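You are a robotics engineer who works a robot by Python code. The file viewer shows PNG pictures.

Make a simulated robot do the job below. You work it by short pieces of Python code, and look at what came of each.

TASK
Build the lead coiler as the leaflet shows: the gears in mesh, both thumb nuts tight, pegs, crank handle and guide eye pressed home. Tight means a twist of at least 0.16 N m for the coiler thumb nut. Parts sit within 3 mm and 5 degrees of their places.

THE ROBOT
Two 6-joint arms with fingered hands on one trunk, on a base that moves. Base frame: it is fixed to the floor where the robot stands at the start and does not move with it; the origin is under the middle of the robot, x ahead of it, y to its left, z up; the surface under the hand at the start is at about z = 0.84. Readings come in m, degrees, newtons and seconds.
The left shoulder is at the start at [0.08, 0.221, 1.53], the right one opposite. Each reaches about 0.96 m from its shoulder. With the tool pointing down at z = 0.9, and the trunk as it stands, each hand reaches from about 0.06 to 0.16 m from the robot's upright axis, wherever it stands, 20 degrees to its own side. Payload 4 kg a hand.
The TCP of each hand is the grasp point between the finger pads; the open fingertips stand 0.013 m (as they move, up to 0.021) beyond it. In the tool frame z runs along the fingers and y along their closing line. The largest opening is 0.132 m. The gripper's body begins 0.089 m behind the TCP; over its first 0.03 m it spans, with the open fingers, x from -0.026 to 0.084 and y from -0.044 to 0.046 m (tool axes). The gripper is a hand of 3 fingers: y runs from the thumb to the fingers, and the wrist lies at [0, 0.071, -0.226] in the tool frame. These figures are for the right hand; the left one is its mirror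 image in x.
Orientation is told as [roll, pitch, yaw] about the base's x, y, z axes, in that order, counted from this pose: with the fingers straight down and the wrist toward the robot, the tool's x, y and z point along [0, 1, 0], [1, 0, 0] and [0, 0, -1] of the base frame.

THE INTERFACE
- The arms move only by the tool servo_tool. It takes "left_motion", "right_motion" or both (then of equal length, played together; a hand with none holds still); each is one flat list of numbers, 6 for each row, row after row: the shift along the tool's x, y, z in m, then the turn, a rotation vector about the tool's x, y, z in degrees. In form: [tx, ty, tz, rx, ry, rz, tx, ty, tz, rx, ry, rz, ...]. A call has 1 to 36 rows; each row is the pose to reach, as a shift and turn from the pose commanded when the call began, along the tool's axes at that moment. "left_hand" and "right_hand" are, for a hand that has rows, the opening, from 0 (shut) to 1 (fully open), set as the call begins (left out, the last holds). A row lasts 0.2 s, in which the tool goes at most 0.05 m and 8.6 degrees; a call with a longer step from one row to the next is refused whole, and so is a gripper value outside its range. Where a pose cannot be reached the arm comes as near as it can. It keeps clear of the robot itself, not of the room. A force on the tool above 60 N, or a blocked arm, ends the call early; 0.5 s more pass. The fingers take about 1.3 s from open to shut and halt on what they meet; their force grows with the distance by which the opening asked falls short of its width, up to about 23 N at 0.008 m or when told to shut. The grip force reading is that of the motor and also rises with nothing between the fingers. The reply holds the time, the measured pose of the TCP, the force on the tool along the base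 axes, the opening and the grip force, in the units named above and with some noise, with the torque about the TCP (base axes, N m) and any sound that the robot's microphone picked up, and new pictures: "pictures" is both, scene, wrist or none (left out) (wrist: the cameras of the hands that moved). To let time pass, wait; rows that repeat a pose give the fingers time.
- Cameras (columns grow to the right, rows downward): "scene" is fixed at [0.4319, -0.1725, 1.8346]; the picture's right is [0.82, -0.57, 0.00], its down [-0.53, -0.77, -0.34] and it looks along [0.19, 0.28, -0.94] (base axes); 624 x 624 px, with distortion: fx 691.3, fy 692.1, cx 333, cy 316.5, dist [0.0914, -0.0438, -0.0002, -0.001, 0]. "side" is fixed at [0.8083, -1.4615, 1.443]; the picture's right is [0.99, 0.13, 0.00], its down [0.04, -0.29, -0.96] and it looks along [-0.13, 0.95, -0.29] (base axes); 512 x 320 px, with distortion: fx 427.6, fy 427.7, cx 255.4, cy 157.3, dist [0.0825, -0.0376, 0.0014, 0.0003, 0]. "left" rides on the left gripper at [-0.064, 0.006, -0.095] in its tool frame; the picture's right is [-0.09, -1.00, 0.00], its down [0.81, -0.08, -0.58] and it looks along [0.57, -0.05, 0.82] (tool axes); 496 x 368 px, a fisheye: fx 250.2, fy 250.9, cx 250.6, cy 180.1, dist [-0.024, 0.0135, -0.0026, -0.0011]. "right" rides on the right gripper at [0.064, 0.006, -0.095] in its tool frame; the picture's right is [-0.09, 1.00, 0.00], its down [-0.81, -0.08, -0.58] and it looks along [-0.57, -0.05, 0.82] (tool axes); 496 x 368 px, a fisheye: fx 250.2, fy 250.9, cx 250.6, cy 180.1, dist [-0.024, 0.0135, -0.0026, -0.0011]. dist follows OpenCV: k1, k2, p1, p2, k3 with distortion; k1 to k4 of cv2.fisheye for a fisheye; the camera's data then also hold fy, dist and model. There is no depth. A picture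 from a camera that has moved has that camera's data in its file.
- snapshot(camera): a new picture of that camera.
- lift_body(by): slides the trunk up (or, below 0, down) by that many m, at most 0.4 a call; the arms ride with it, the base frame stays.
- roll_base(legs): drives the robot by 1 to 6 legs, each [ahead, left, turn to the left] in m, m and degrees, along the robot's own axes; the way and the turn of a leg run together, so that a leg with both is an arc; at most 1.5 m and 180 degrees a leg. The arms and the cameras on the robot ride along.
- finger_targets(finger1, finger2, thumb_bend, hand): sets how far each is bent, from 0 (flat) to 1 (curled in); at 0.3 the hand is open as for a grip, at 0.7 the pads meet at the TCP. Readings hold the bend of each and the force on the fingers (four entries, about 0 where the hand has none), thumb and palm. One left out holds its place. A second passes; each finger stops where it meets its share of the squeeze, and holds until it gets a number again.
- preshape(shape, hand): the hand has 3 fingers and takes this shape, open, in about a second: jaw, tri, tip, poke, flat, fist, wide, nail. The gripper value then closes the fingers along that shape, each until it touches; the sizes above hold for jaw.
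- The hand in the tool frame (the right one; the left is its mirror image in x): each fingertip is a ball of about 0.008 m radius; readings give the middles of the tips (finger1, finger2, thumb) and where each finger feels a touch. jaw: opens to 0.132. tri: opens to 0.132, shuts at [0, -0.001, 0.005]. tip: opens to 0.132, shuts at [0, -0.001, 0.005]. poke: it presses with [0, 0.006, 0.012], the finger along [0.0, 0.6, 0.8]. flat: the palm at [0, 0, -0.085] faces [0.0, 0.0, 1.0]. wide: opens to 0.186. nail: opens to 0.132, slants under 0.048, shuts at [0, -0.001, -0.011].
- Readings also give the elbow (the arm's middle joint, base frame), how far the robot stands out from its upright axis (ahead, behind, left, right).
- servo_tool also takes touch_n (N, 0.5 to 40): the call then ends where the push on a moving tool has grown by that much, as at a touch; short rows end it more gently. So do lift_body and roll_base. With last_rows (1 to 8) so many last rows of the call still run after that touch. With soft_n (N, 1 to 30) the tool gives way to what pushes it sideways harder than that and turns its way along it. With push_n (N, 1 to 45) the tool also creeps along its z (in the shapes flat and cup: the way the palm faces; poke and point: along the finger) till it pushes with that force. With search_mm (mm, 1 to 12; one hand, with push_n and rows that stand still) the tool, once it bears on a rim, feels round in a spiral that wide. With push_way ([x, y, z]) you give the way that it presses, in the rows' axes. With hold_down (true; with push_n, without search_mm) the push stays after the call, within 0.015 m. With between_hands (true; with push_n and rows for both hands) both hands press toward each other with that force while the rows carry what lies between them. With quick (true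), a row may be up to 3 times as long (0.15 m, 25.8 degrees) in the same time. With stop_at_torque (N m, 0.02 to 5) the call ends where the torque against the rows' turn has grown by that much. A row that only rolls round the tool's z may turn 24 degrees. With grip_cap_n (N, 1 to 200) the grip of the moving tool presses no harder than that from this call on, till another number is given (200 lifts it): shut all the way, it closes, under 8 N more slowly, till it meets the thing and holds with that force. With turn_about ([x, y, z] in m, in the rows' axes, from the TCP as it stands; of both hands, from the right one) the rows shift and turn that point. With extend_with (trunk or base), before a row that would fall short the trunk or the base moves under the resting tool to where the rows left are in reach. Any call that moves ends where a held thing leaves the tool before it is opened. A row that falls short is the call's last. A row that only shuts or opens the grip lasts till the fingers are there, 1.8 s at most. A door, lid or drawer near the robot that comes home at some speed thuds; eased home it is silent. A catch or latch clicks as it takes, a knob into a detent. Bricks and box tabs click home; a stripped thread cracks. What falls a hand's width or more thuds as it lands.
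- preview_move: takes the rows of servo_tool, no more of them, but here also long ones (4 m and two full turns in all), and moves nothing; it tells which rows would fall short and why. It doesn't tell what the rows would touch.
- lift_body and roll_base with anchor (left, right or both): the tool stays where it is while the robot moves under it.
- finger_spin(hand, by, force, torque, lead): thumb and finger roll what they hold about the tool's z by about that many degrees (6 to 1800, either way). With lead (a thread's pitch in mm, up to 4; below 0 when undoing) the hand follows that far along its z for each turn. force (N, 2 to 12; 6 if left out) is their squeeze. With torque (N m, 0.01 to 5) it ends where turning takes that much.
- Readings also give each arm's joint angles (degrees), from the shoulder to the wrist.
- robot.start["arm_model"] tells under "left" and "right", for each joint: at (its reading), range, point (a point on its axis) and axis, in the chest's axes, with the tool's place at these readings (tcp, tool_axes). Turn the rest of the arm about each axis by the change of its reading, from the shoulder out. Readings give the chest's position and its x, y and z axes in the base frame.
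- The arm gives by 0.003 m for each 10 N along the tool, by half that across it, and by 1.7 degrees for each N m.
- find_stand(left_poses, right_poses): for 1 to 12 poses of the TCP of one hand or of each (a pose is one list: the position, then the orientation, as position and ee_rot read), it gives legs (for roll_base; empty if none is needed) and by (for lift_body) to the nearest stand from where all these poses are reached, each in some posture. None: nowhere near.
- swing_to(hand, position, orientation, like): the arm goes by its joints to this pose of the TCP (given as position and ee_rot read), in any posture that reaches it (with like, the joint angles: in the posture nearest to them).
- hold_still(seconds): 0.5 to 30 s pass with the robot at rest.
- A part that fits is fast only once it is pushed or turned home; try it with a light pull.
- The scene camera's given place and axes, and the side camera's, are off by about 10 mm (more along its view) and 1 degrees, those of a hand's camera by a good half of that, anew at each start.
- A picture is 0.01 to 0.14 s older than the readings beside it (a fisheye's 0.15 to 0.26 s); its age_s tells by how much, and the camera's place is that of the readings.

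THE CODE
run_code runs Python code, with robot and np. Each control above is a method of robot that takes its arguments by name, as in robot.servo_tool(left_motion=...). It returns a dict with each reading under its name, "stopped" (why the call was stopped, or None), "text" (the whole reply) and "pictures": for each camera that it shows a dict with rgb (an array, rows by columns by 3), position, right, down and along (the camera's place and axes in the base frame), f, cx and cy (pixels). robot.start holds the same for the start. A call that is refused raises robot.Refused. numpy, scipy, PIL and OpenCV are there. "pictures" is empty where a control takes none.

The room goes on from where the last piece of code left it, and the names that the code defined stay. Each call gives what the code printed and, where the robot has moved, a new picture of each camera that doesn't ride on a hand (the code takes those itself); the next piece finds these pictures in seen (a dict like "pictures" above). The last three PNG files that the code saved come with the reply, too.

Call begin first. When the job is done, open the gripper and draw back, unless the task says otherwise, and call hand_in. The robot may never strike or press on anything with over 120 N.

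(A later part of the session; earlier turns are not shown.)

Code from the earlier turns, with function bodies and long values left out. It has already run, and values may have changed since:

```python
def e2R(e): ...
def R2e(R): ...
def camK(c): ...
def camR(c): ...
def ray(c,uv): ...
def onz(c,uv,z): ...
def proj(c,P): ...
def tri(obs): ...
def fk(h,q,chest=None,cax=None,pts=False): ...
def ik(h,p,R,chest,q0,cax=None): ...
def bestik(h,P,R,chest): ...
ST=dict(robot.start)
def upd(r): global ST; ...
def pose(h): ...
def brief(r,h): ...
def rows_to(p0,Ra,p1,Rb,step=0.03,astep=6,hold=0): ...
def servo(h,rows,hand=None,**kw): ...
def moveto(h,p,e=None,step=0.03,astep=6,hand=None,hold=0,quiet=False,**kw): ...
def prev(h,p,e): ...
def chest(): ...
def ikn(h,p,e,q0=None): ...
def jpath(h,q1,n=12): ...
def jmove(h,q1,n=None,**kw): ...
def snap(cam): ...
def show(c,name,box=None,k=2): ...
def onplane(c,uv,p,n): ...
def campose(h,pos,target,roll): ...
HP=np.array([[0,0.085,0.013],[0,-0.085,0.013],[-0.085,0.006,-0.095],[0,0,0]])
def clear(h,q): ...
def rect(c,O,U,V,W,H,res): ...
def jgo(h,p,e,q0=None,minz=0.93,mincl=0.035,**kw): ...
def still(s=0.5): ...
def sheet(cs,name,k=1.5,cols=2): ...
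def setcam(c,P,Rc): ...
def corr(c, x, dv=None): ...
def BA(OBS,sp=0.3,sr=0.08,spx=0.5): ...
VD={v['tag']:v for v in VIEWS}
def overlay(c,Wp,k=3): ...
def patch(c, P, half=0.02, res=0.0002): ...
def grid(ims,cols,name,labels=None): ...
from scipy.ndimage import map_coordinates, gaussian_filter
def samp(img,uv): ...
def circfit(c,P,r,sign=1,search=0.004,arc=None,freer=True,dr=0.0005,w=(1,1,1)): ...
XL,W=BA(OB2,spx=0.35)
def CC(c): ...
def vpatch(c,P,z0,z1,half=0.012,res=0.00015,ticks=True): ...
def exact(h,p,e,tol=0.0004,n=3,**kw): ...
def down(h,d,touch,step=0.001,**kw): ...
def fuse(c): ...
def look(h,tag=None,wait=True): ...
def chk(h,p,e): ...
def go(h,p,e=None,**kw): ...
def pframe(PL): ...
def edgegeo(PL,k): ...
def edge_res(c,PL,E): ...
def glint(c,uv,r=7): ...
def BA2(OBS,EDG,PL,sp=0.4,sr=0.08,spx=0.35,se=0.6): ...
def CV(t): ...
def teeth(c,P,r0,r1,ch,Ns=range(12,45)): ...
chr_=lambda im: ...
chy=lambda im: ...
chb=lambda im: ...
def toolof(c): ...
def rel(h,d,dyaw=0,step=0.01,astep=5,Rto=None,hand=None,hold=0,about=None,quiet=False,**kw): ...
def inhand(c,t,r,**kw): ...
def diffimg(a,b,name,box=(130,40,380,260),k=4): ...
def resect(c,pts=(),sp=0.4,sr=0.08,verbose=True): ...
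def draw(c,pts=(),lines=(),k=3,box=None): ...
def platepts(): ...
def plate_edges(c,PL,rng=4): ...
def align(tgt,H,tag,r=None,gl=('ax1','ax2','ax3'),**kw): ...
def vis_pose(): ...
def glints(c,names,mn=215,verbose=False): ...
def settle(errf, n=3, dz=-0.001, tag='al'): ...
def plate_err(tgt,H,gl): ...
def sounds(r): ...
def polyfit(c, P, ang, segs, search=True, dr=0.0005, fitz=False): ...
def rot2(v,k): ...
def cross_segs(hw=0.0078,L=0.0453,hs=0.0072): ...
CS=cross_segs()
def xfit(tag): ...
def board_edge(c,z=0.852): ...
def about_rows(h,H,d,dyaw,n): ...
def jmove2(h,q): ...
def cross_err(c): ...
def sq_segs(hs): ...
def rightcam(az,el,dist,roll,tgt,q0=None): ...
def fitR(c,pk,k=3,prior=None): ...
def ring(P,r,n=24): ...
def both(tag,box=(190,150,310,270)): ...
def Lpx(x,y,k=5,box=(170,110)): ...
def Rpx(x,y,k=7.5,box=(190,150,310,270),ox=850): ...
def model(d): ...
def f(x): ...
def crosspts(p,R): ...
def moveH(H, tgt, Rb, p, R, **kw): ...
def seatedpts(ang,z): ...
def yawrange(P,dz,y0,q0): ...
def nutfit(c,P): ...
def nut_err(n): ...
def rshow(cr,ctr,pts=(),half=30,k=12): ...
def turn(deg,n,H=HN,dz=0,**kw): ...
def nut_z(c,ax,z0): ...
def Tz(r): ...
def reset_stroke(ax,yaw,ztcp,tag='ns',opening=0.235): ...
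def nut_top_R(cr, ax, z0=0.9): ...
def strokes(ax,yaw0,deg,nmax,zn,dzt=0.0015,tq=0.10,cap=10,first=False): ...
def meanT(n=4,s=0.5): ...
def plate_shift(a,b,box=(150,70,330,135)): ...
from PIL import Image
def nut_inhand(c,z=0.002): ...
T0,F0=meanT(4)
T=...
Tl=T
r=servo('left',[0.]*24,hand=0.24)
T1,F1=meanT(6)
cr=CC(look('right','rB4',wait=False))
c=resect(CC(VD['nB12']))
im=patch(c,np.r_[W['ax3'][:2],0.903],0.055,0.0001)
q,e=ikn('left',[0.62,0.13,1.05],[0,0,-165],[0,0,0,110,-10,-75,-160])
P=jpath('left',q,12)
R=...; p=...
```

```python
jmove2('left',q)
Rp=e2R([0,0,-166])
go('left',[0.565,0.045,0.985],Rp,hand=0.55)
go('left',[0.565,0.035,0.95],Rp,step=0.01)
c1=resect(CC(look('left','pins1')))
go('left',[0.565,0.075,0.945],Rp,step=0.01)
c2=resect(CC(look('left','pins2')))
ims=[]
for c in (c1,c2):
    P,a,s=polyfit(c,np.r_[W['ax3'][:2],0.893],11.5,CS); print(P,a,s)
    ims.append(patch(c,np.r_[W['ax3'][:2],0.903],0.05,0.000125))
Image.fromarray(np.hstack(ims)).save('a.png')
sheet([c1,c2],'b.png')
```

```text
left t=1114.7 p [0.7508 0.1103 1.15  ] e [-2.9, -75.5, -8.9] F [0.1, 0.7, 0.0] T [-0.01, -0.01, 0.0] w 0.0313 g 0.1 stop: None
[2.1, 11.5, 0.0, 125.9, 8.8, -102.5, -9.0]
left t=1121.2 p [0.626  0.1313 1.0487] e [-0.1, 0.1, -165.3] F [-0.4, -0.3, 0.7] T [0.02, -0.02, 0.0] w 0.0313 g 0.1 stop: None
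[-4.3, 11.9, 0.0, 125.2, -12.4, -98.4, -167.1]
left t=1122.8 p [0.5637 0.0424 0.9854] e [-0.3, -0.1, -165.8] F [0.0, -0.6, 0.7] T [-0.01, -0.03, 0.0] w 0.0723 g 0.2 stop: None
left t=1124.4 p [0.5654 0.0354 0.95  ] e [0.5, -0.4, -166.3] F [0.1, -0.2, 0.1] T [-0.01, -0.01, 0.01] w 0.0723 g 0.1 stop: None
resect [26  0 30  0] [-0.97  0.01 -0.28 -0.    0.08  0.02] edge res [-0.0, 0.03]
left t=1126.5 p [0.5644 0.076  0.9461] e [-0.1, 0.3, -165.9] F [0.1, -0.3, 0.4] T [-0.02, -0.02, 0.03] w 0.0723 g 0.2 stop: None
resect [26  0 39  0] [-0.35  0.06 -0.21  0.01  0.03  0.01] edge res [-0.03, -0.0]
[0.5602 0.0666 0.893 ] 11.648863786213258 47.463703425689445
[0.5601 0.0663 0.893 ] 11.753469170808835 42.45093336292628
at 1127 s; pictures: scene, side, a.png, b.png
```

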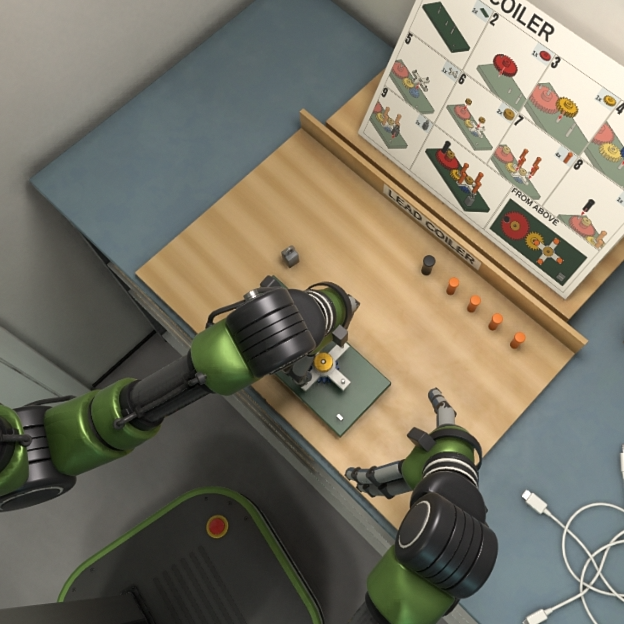

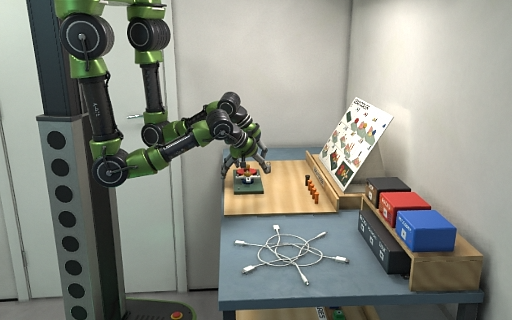

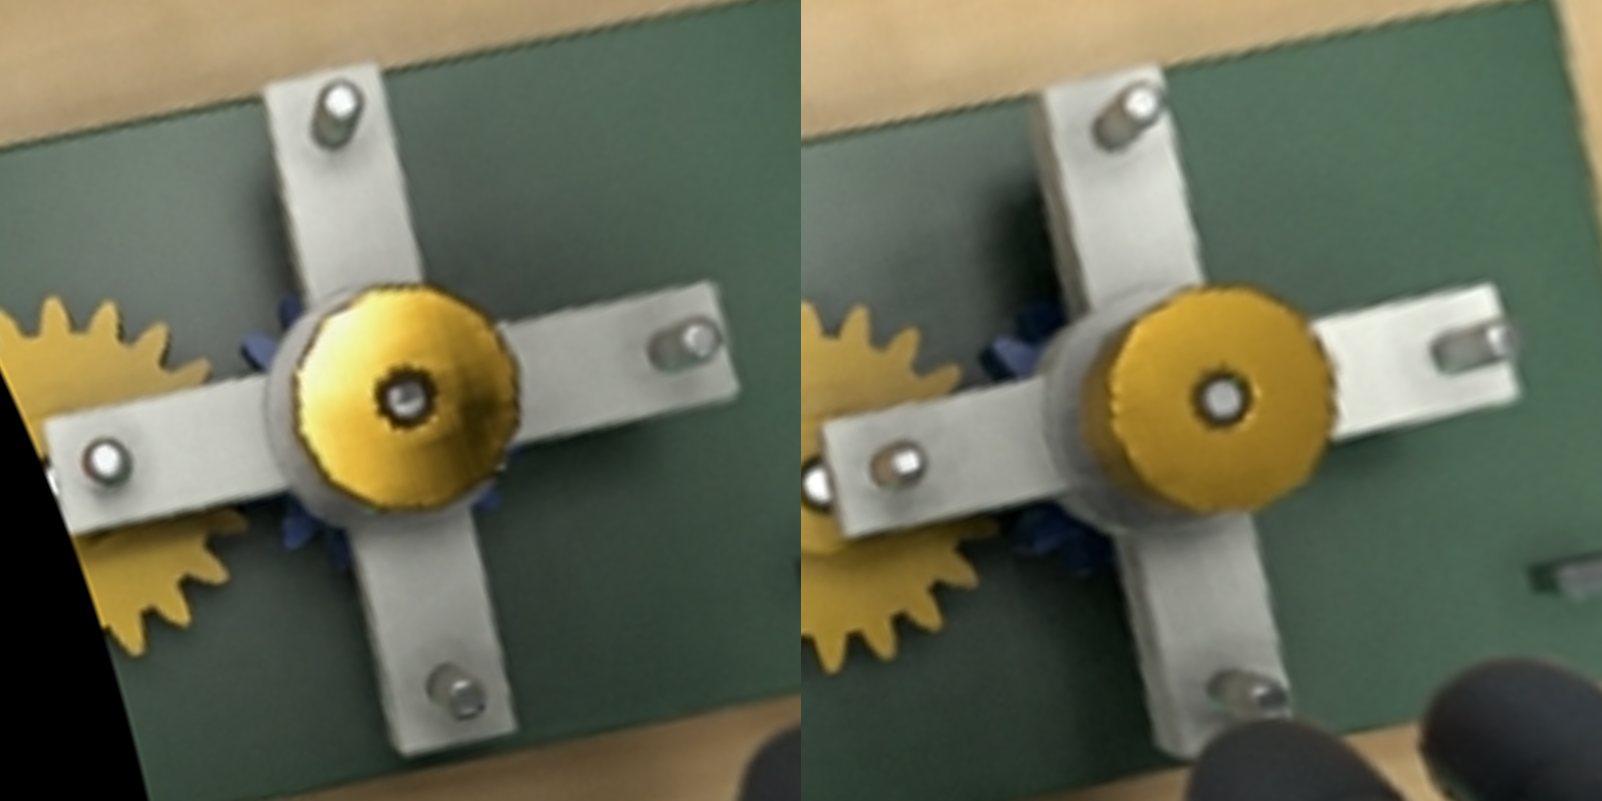

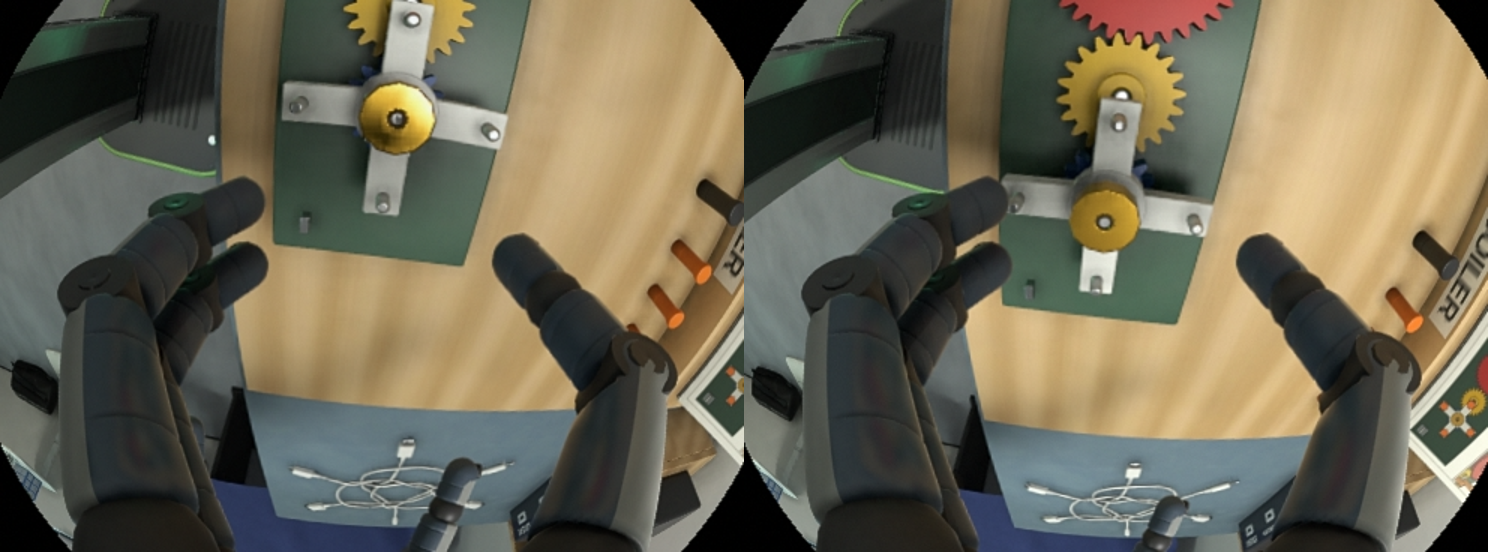

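```python
XC=np.array([0.5603,0.0665,0.903]); XA=11.65
def pin(k,a=None):
    a=np.radians((XA if a is None else a)+90*k); return XC+0.038*np.array([np.cos(a),np.sin(a),0])
Rp=e2R([0,0,-168])
go('left',[0.60,0.075,0.975],Rp,hand=0.25)
go('left',np.r_[W['p1'][:2],0.96],Rp)
ca=CC(look('left','p1a'))
go('left',np.r_[W['p1'][:2],0.915],Rp,step=0.01)
cb=CC(look('left','p1b'))
for c in (ca,cb):
    for n in ('p1','p2','p3','p4'):
        print(n,circfit(c,W[n],0.0075,sign=0,arc=110,search=0.003))
Image.fromarray(np.hstack([vpatch(cb,W[n],0.845,0.90,half=0.014,res=0.0001) for n in ('p1','p2','p3','p4')])).save('a.png')
show(cb,'b.png')
```

```text
left t=1128.0 p [0.5996 0.0752 0.9734] e [0.2, -0.2, -168.1] F [0.2, 0.4, 0.4] T [-0.04, 0.01, -0.01] w 0.0368 g 5.9 stop: None
left t=1130.1 p [0.7958 0.0616 0.959 ] e [-0.3, -0.3, -168.2] F [0.8, 0.4, -0.9] T [0.01, 0.01, -0.01] w 0.0317 g 0.1 stop: None
left t=1132.7 p [0.7955 0.0637 0.9155] e [0.0, 0.0, -167.7] F [-0.2, -0.4, -0.7] T [0.0, -0.05, 0.03] w 0.0317 g 0.0 stop: None
p1 (array([0.7954, 0.0621, 0.8893]), np.float64(7.957905746860687), np.float64(5.170434502549363))
p2 (array([0.8035, 0.0214, 0.8895]), np.float64(8.002408947165373), np.float64(5.349424764570757))
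p3 (array([ 0.8119, -0.0199,  0.8897]), np.float64(8.134656644074642), np.float64(6.053018698067906))
p4 (array([ 0.8206, -0.0622,  0.8878]), np.float64(8.435850886330188), np.float64(5.353789784443259))
p1 (array([0.7959, 0.0627, 0.8893]), np.float64(7.845232427184186), np.float64(6.463318554308543))
p2 (array([0.8041, 0.0216, 0.8895]), np.float64(8.066649413234593), np.float64(6.223083883444869))
p3 (array([ 0.8126, -0.0205,  0.8897]), np.float64(7.31297526569686), np.float64(5.9124598151656675))
p4 (array([ 0.8214, -0.0629,  0.8878]), np.float64(8.290762197152382), np.float64(5.3113899358353684))
at 1133 s; pictures: scene, side, a.png, b.png
```

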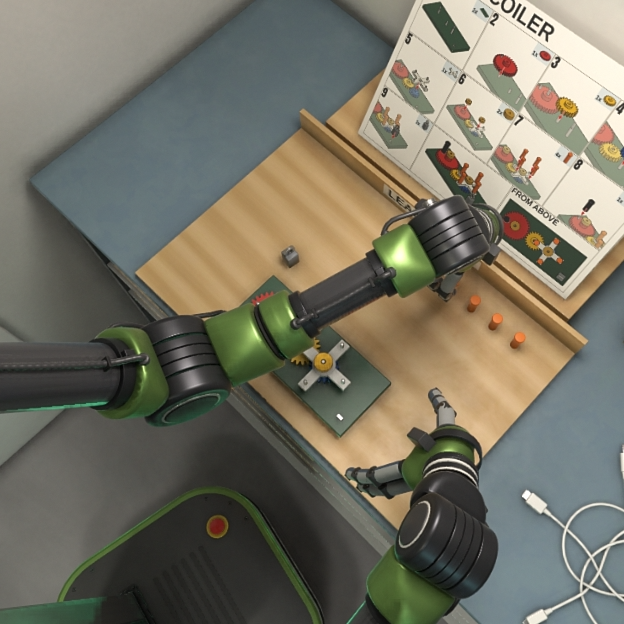

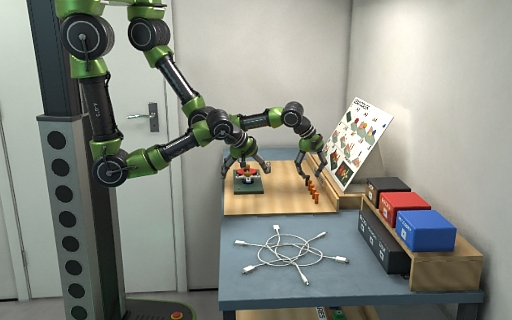

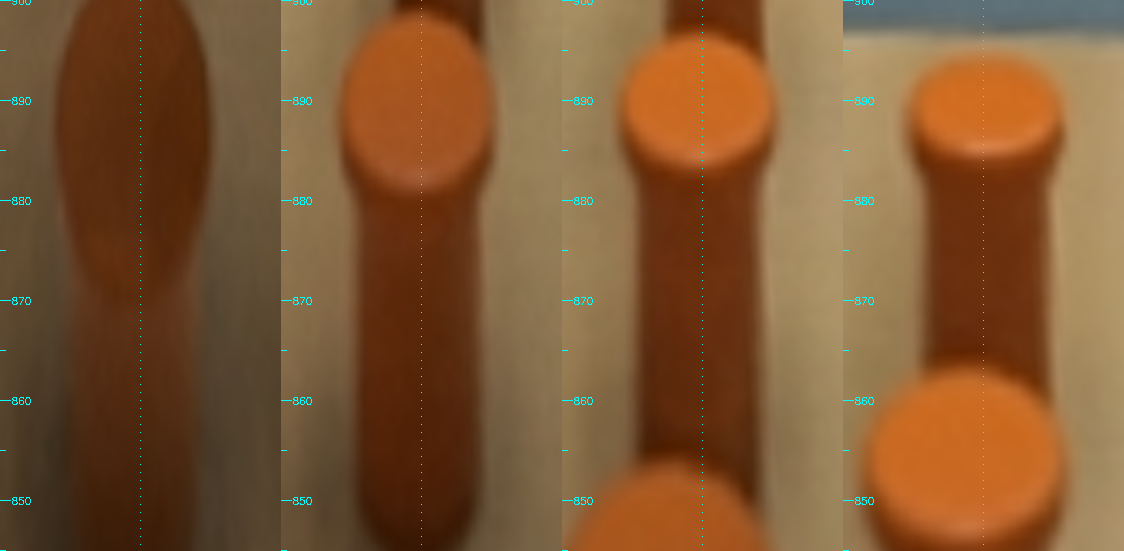

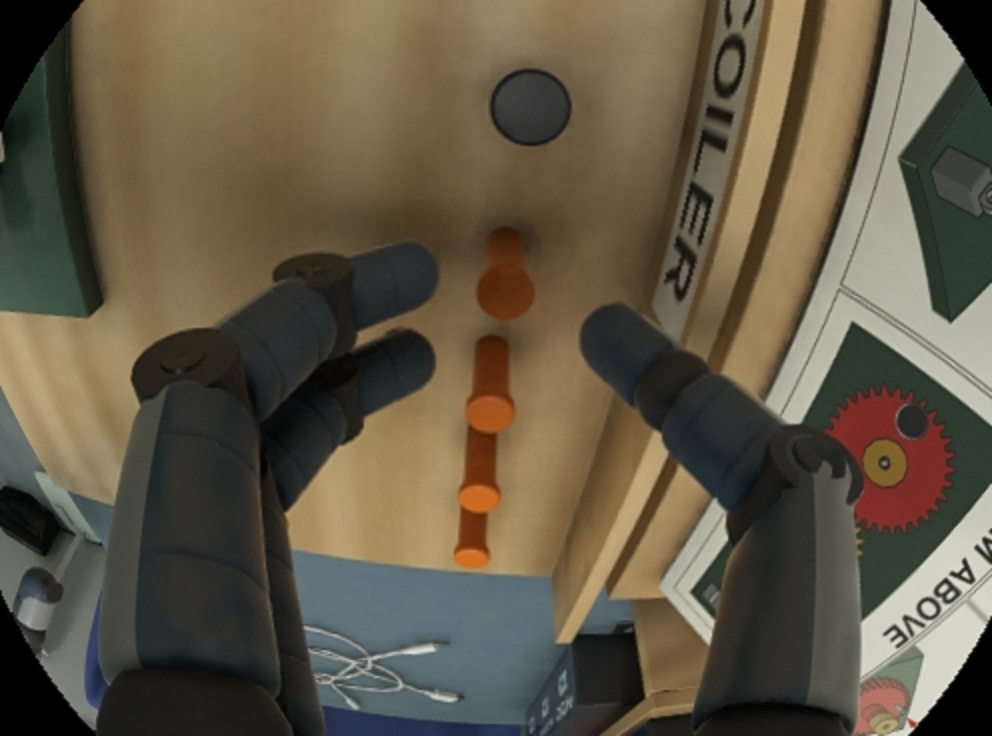

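```python
for n,xy in (('p1',(0.7957,0.0624)),('p2',(0.8038,0.0215)),('p3',(0.8122,-0.0200)),('p4',(0.8208,-0.0612))): W[n]=np.r_[xy,0.8893]
HPG=np.array([0,0.003,0])
def peg_err(n,r=0.0078,H=HPG):
    def f(c):
        Q,rr,sc=circfit(c,W[n],r,sign=0,arc=110,search=0.003,freer=False); p,R=toolof(c); print('  tcp',p,'peg',Q,round(sc,2),end=''); return c,Q-(p+R@H)
    return f
p,R=toolof(cb)
servo('left',[0.]*12,hand=0.19)
moveH(HPG,np.r_[W['p1'][:2],0.903],Rp,p,R)
c=settle(peg_err('p1'),2,dz=-0.002)
p,R=pose('left'); rel('left',[0,0,0.8875-p[2]],step=0.003)
c=settle(peg_err('p1'),2,dz=-0.0015)
c=CC(look('left','p1c')); peg_err('p1')(c)
Q,rr,sc=circfit(c,W['p1'],0.0078,sign=0,arc=110,search=0.003,freer=False); p,R=toolof(c); print(R.T@(Q-p),ST['left_fingertips'])
Image.fromarray(draw(c,ring(Q,0.0078),k=6,box=(180,100,320,230))).save('a.png')
```

```text
tcp [0.7978 0.0635 0.9029] peg [0.7955 0.0631 0.8893] 7.14  err mm [  0.58   0.21 -13.61]
  tcp [0.799  0.0634 0.9014] peg [0.7956 0.0629 0.8893] 6.99  err mm [ -0.5    0.07 -12.08]
left t=1139.2 p [0.7989 0.0632 0.8871] e [0.0, 0.0, -168.2] F [0.3, 0.2, -0.1] T [0.01, -0.03, 0.02] w 0.0259 g 0.1 stop: None
  tcp [0.7989 0.0634 0.8868] peg [0.7959 0.0631 0.8893] 6.3  err mm [-0.06  0.34  2.55]
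  tcp [0.7985 0.0629 0.886 ] peg [0.7959 0.0627 0.8893] 6.48  err mm [0.42 0.45 3.28]
  tcp [0.798  0.0644 0.8849] peg [0.7955 0.0631 0.8893] 6.14[ 0.0008  0.0027 -0.0044] [[-0.0121, 0.0205, 0.0046], [0.0111, 0.0211, 0.0043], [-0.0001, -0.0214, 0.0036]]
at 1142 s; pictures: scene, side, a.png
```

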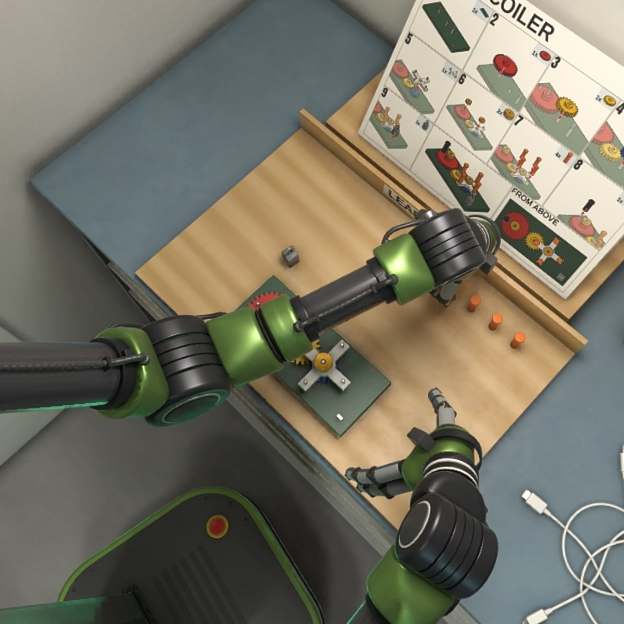

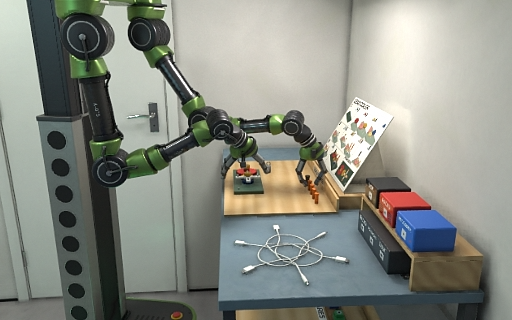

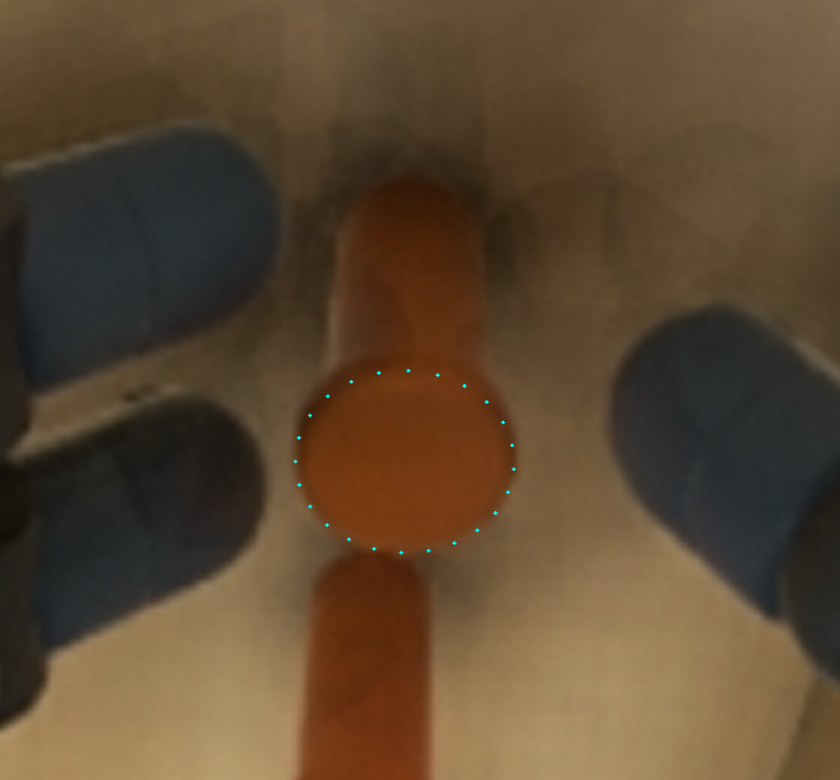

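```python
e=R@np.array([0.0007,0,0.0006]); rel('left',e,hold=1)
r=servo('left',[0.]*36,hand=0.0,grip_cap_n=5); brief(r,'left'); print(r['left_fingertips'])
c0=CC(look('left','p1d'))
r=servo('left',[0.]*24,hand=0.0,grip_cap_n=14); brief(r,'left'); print(r['left_fingertips'],r.get('left_touch'))
c1=CC(look('left','p1e'))
rel('left',[0,0,0.008],step=0.002)
c2=CC(look('left','p1f'))
for c in (c0,c1,c2): print(inhand(c,[0,0.003,-0.005],0.0078,sign=0,arc=110,search=0.003,freer=False))
sheet([draw(c,[],k=5,box=(200,110,300,230)) for c in (c0,c1,c2)],'a.png',k=1,cols=3)
```

```text
left t=1142.4 p [0.7979 0.0641 0.8836] e [0.0, 0.0, -168.2] F [-0.1, 0.3, 0.6] T [0.0, -0.01, -0.02] w 0.0259 g 0.1 stop: None
left t=1144.7 p [0.798  0.064  0.8835] e [0.0, 0.0, -168.2] F [0.7, 0.3, 0.4] T [-0.03, -0.02, 0.01] w 0.0024 g 4.8 stop: None
[[-0.0125, 0.0078, 0.0052], [0.0115, 0.0082, 0.0047], [-0.0003, -0.0109, 0.0037]]
left t=1146.1 p [0.7978 0.0643 0.8833] e [0.0, 0.0, -168.2] F [-0.9, -0.1, -0.4] T [0.04, -0.02, -0.01] w 0.0024 g 13.4 stop: None
[[-0.012, 0.0066, 0.0043], [0.0114, 0.0033, 0.0037], [-0.0001, -0.009, 0.0028]] [[-0.0076, 0.006, 0.0051], [0.0064, 0.0037, 0.0039], [-0.0002, -0.0027, 0.003]]
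left t=1148.0 p [0.7988 0.063  0.8909] e [0.0, 0.0, -168.2] F [0.5, -0.1, -0.7] T [0.02, 0.01, -0.01] w 0.0011 g 14.1 stop: None
(array([ 0.0011,  0.0023, -0.005 ]), 7.8)
(array([ 0.0014,  0.0046, -0.005 ]), 7.8)
(array([ 0.0045,  0.0074, -0.005 ]), 7.8)
at 1148 s; pictures: scene, side, a.png
```

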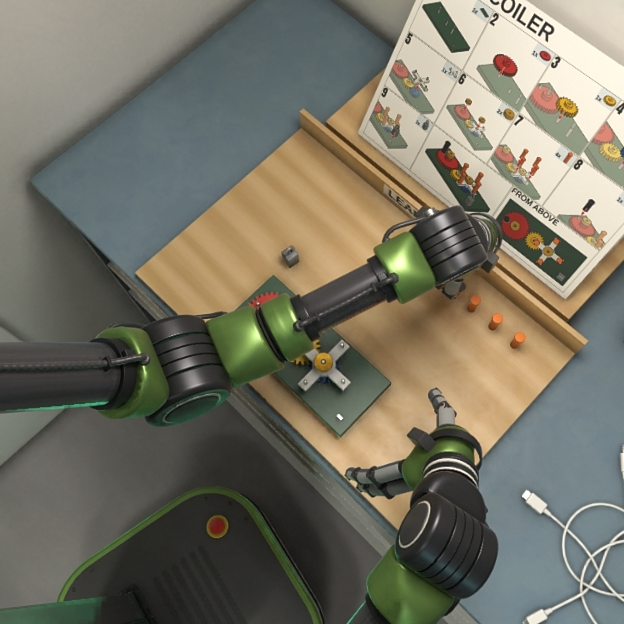

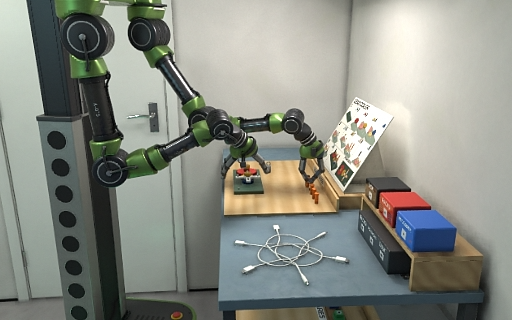

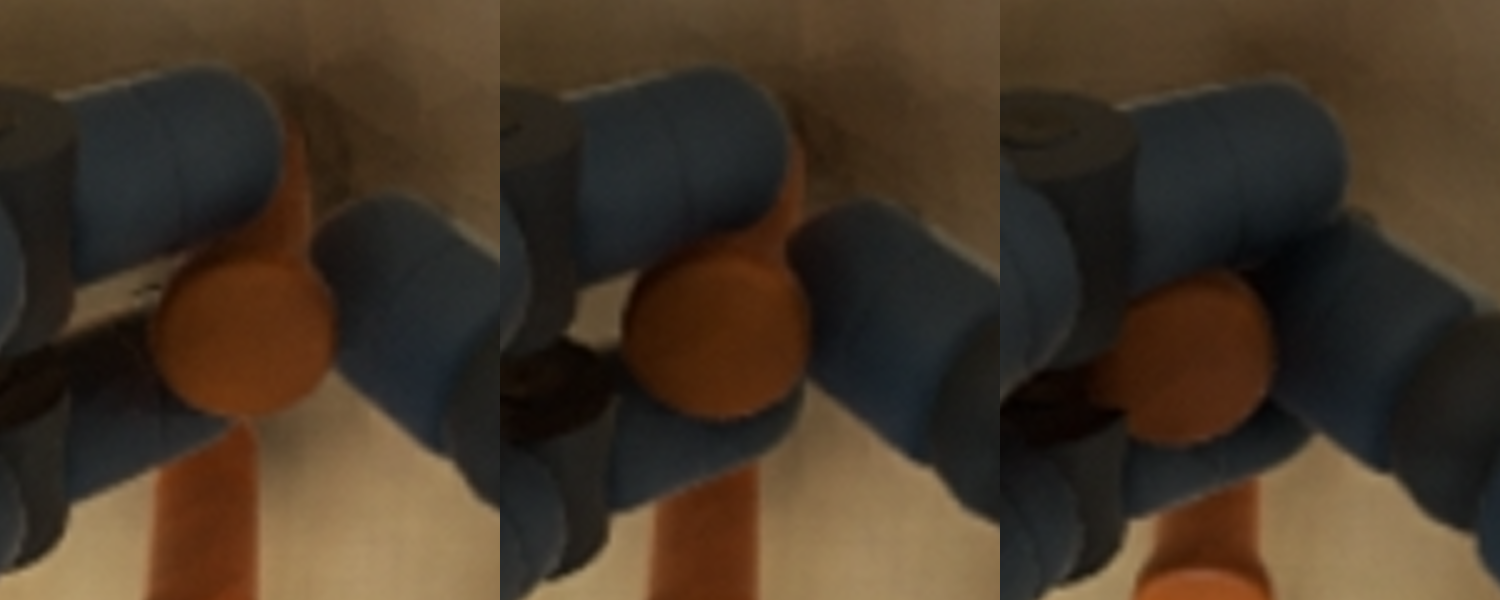

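```python
r=still(0.5); print(r['text'])
c=CC(look('left','p1g',wait=False))
show(c,'a.png',box=(150,80,330,260),k=6)
s=snap('side'); uv=proj(s,W['p1']); print(uv); show(s,'b.png',box=(int(uv[0])-30,int(uv[1])-30,int(uv[0])+30,int(uv[1])+30),k=14)
cr=CC(look('right','tmp',wait=False)); show(cr,'c.png',k=2); print(proj(cr,W['p1']))
```

```text
clock: 1149.0
left_position: [0.7986, 0.0633, 0.8908]
left_ee_rot: [0.0, 0.0, -168.2]
left_force: [0.1, -0.1, -0.2]
left_mean force: [0.17, -0.12, 0.14]
left_wrist_torque: [0.01, 0.01, 0.0]
left_width: 0.0
left_finger_force: 14.5
left_shape: tip
left_bend: [0.73, 0.73, 0.76]
left_finger forces: [0.1, 0.0, 0.0, 0.0, 0.0, 0.1]
left_fingertips: [[-0.012, 0.002, 0.003], [0.0126, 0.001, 0.0034], [0.0002, -0.0043, 0.0013]]
left_joint angles: [-9.5, 28.1, 0.0, 71.8, -15.3, -62.5, -156.1]
left_elbow: [0.3862, 0.1082, 1.0966]
right_position: [0.5743, -0.0848, 0.9637]
right_ee_rot: [-29.6, 2.7, -168.1]
right_force: [-0.5, 0.5, -0.1]
right_mean force: [-0.04, 0.05, -0.03]
right_wrist_torque: [-0.03, 0.01, -0.02]
right_width: 0.132
right_finger_force: 0.2
right_shape: jaw
right_bend: [0.3, 0.3, 0.3]
right_finger forces: [0.0, 0.0, 0.0, 0.0, 0.0, 0.0]
right_fingertips: [[0.0119, 0.0736, 0.005], [-0.0118, 0.0739, 0.0048], [0.0001, -0.0745, 0.003]]
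right_joint angles: [-15.1, -1.8, 0.0, 119.1, 21.1, -70.8, -164.8]
right_elbow: [0.2068, -0.2941, 1.0341]
trunk travel left (down, up): [-0.662, 0.178]
robot x, y, heading: [0.1029, -0.0799, -0.2]
stands out: [0.753, 0.29, 0.303, 0.309]
chest position: [0.1035, -0.0804, 1.4095]
chest axes: [[1.0, -0.0012, -0.0025], [0.0012, 1.0, 0.0], [0.0025, 0.0, 1.0]]
[305.5379 182.5012]
[ 58.7826 164.6358]
at 1149 s; pictures: scene, side, a.png, b.png, c.png
```

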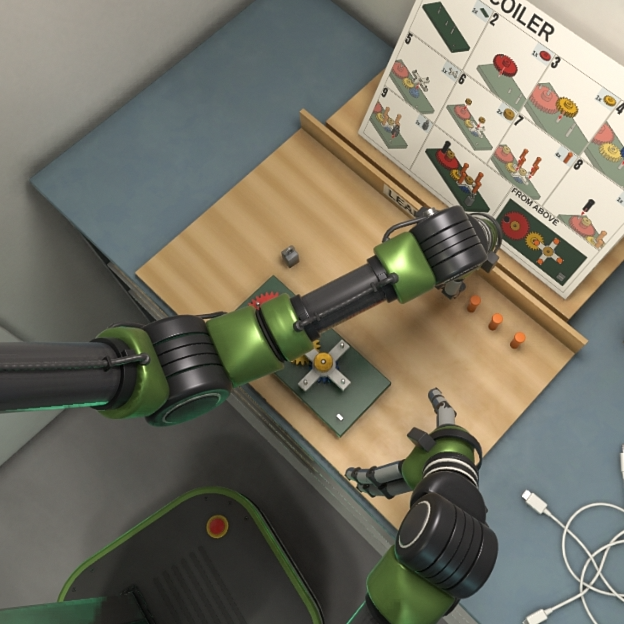

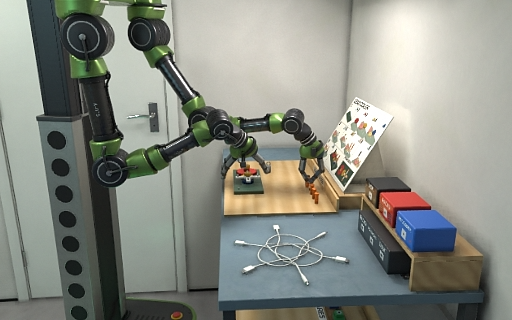

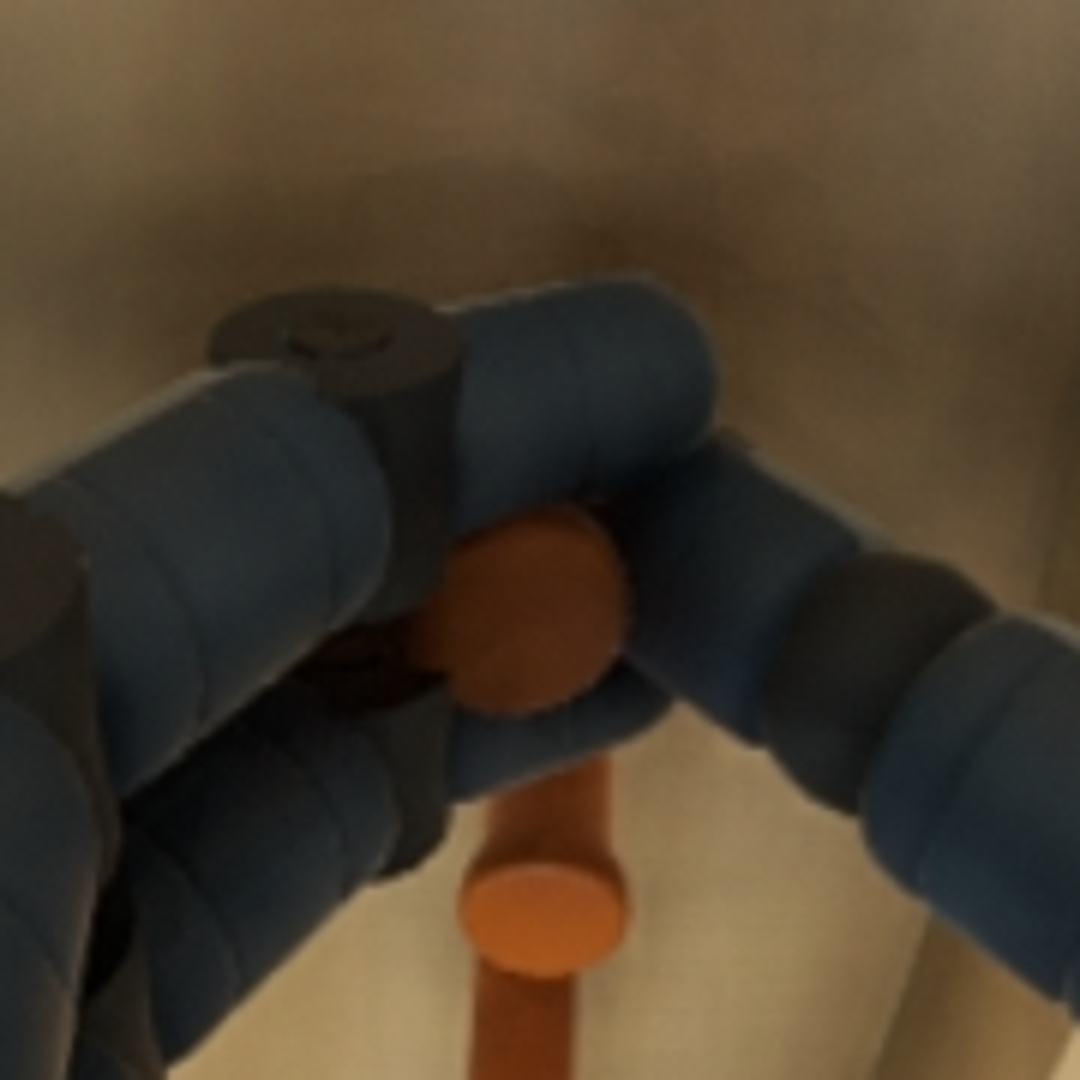

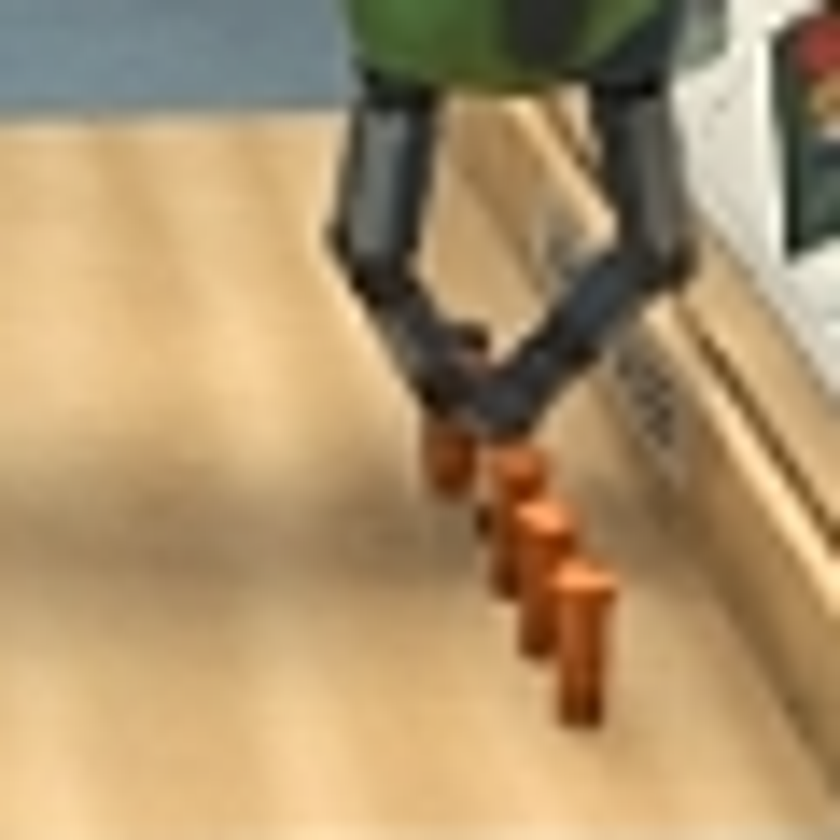

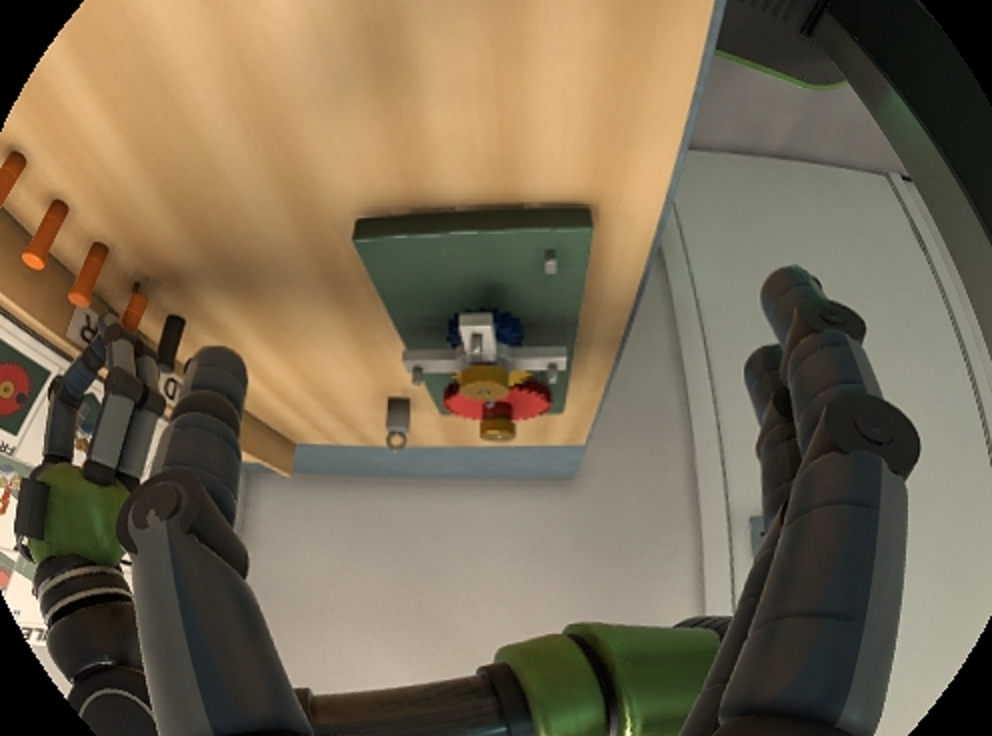

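```python
Image.fromarray(np.hstack([vpatch(cr,W[n],0.84,0.92,half=0.025,res=0.00012) for n in ('p1','p2')])).save('a.png')
Image.fromarray(rshow(cr,W['p1']-[0,0,0.015],[],half=36,k=13)).save('b.png')
```

```text
at 1149 s; pictures: a.png, b.png
```

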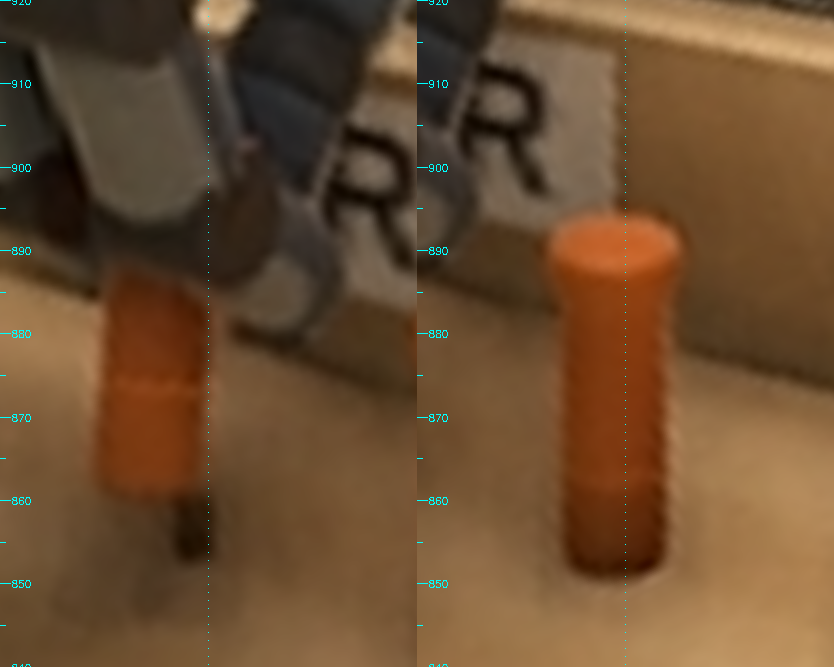

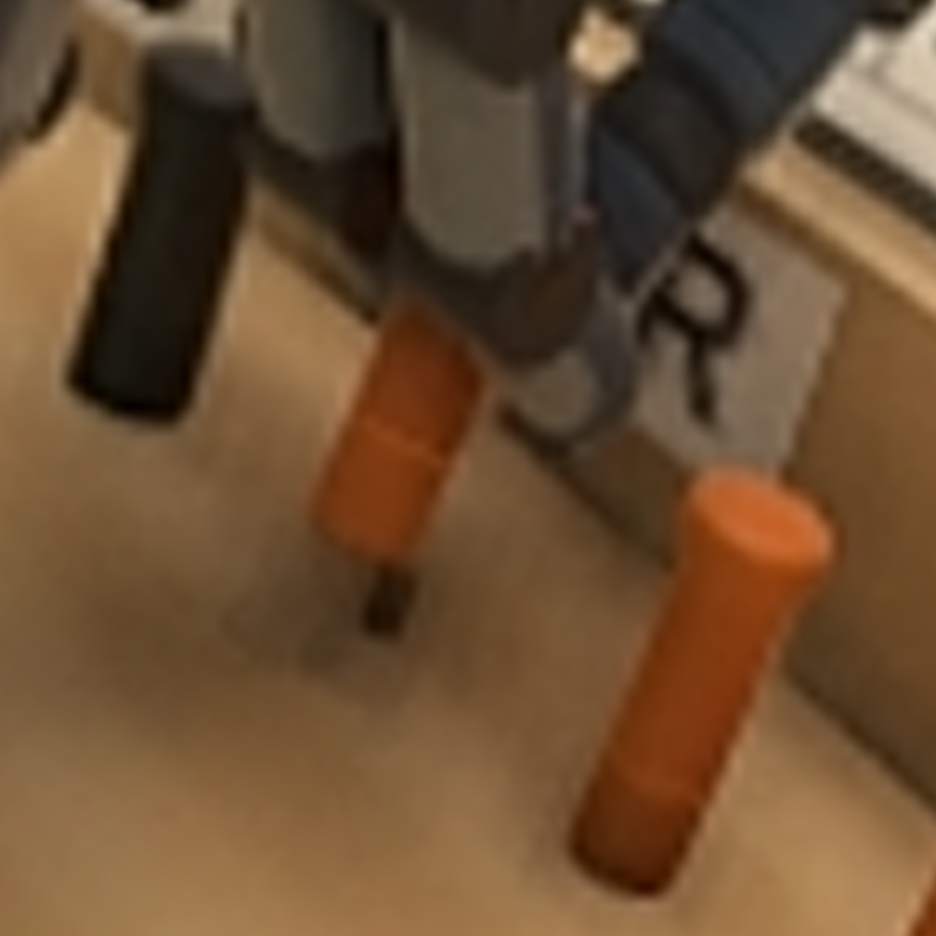

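```python
def orange(im):
    im=im.astype(float); return (im[...,0]-1.25*im[...,1]-0.6*im[...,2])/(im.sum(-1)+30)
def shaft(c,P,zs,half=0.014,f=orange,w=0.0123):
    # lateral middle of a shaft of width w at each height, as seen from c (right = +)
    d=np.array(P[:2])-np.array(c['position'][:2]); d/=np.linalg.norm(d); rt=np.array([d[1],-d[0],0]); g=np.arange(-half,half,0.00005); o=[]
    for z in zs:
        pr=np.mean([f(samp(c['rgb'],proj(c,np.r_[P[:2],z+dz]+g[:,None]*rt))) for dz in(-0.001,0,0.001)],0)
        gr=np.gradient(gaussian_filter(pr,8)); k=int(w/0.00005); i=np.argmax(gr[:-k]-gr[k:])
        def cen(j,s):
            a,b=max(0,j-25),min(len(g),j+26); ww=np.clip(s*gr[a:b],0,None)**2; return ww@g[a:b]/ww.sum()
        l,r=cen(i,1),cen(i+k,-1); o.append(((l+r)/2,r-l))
    return np.array(o),rt
print(shaft(cr,W['p2'],np.arange(0.857,0.881,0.004))[0].T*1000)
rel('left',[0,0,0.075],step=0.005)
c=CC(look('left','p1h')); cr=CC(look('right','p1hr',wait=False))
p,R=toolof(c); P=p+R@[0,0.009,0]
print(p,ST['left_fingertips'],ST['left_finger forces'])
print(shaft(cr,P,p[2]-np.arange(0.006,0.026,0.003))[0].T*1000)
Image.fromarray(vpatch(cr,P,p[2]-0.04,p[2]+0.03,half=0.025,res=0.0001)).save('b.png')
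show(c,'a.png',box=(150,80,330,260),k=5)
```

```text
[[-1.3145 -1.3669 -1.4465 -1.4911 -1.411  -1.5275 -1.8735]
 [11.9678 12.0247 12.0635 12.0209 11.9554 11.8676 12.0066]]
left t=1152.4 p [0.7991 0.0624 0.9651] e [0.0, 0.0, -168.2] F [0.6, -0.3, -0.1] T [0.02, -0.03, 0.01] w 0.0 g 14.4 stop: None
[0.799  0.0624 0.9661] [[-0.012, 0.002, 0.003], [0.0126, 0.001, 0.0034], [0.0002, -0.0043, 0.0013]] [0.1, 0.0, 0.0, 0.0, 0.1, 0.1]
[[-2.3513 -2.6545 -2.2078 -2.6227 -3.8049 -3.4505 -3.3551]
 [11.5978 12.2884 12.4619 12.2744 12.6312 12.3566 12.3424]]
at 1153 s; pictures: scene, side, b.png, a.png
```

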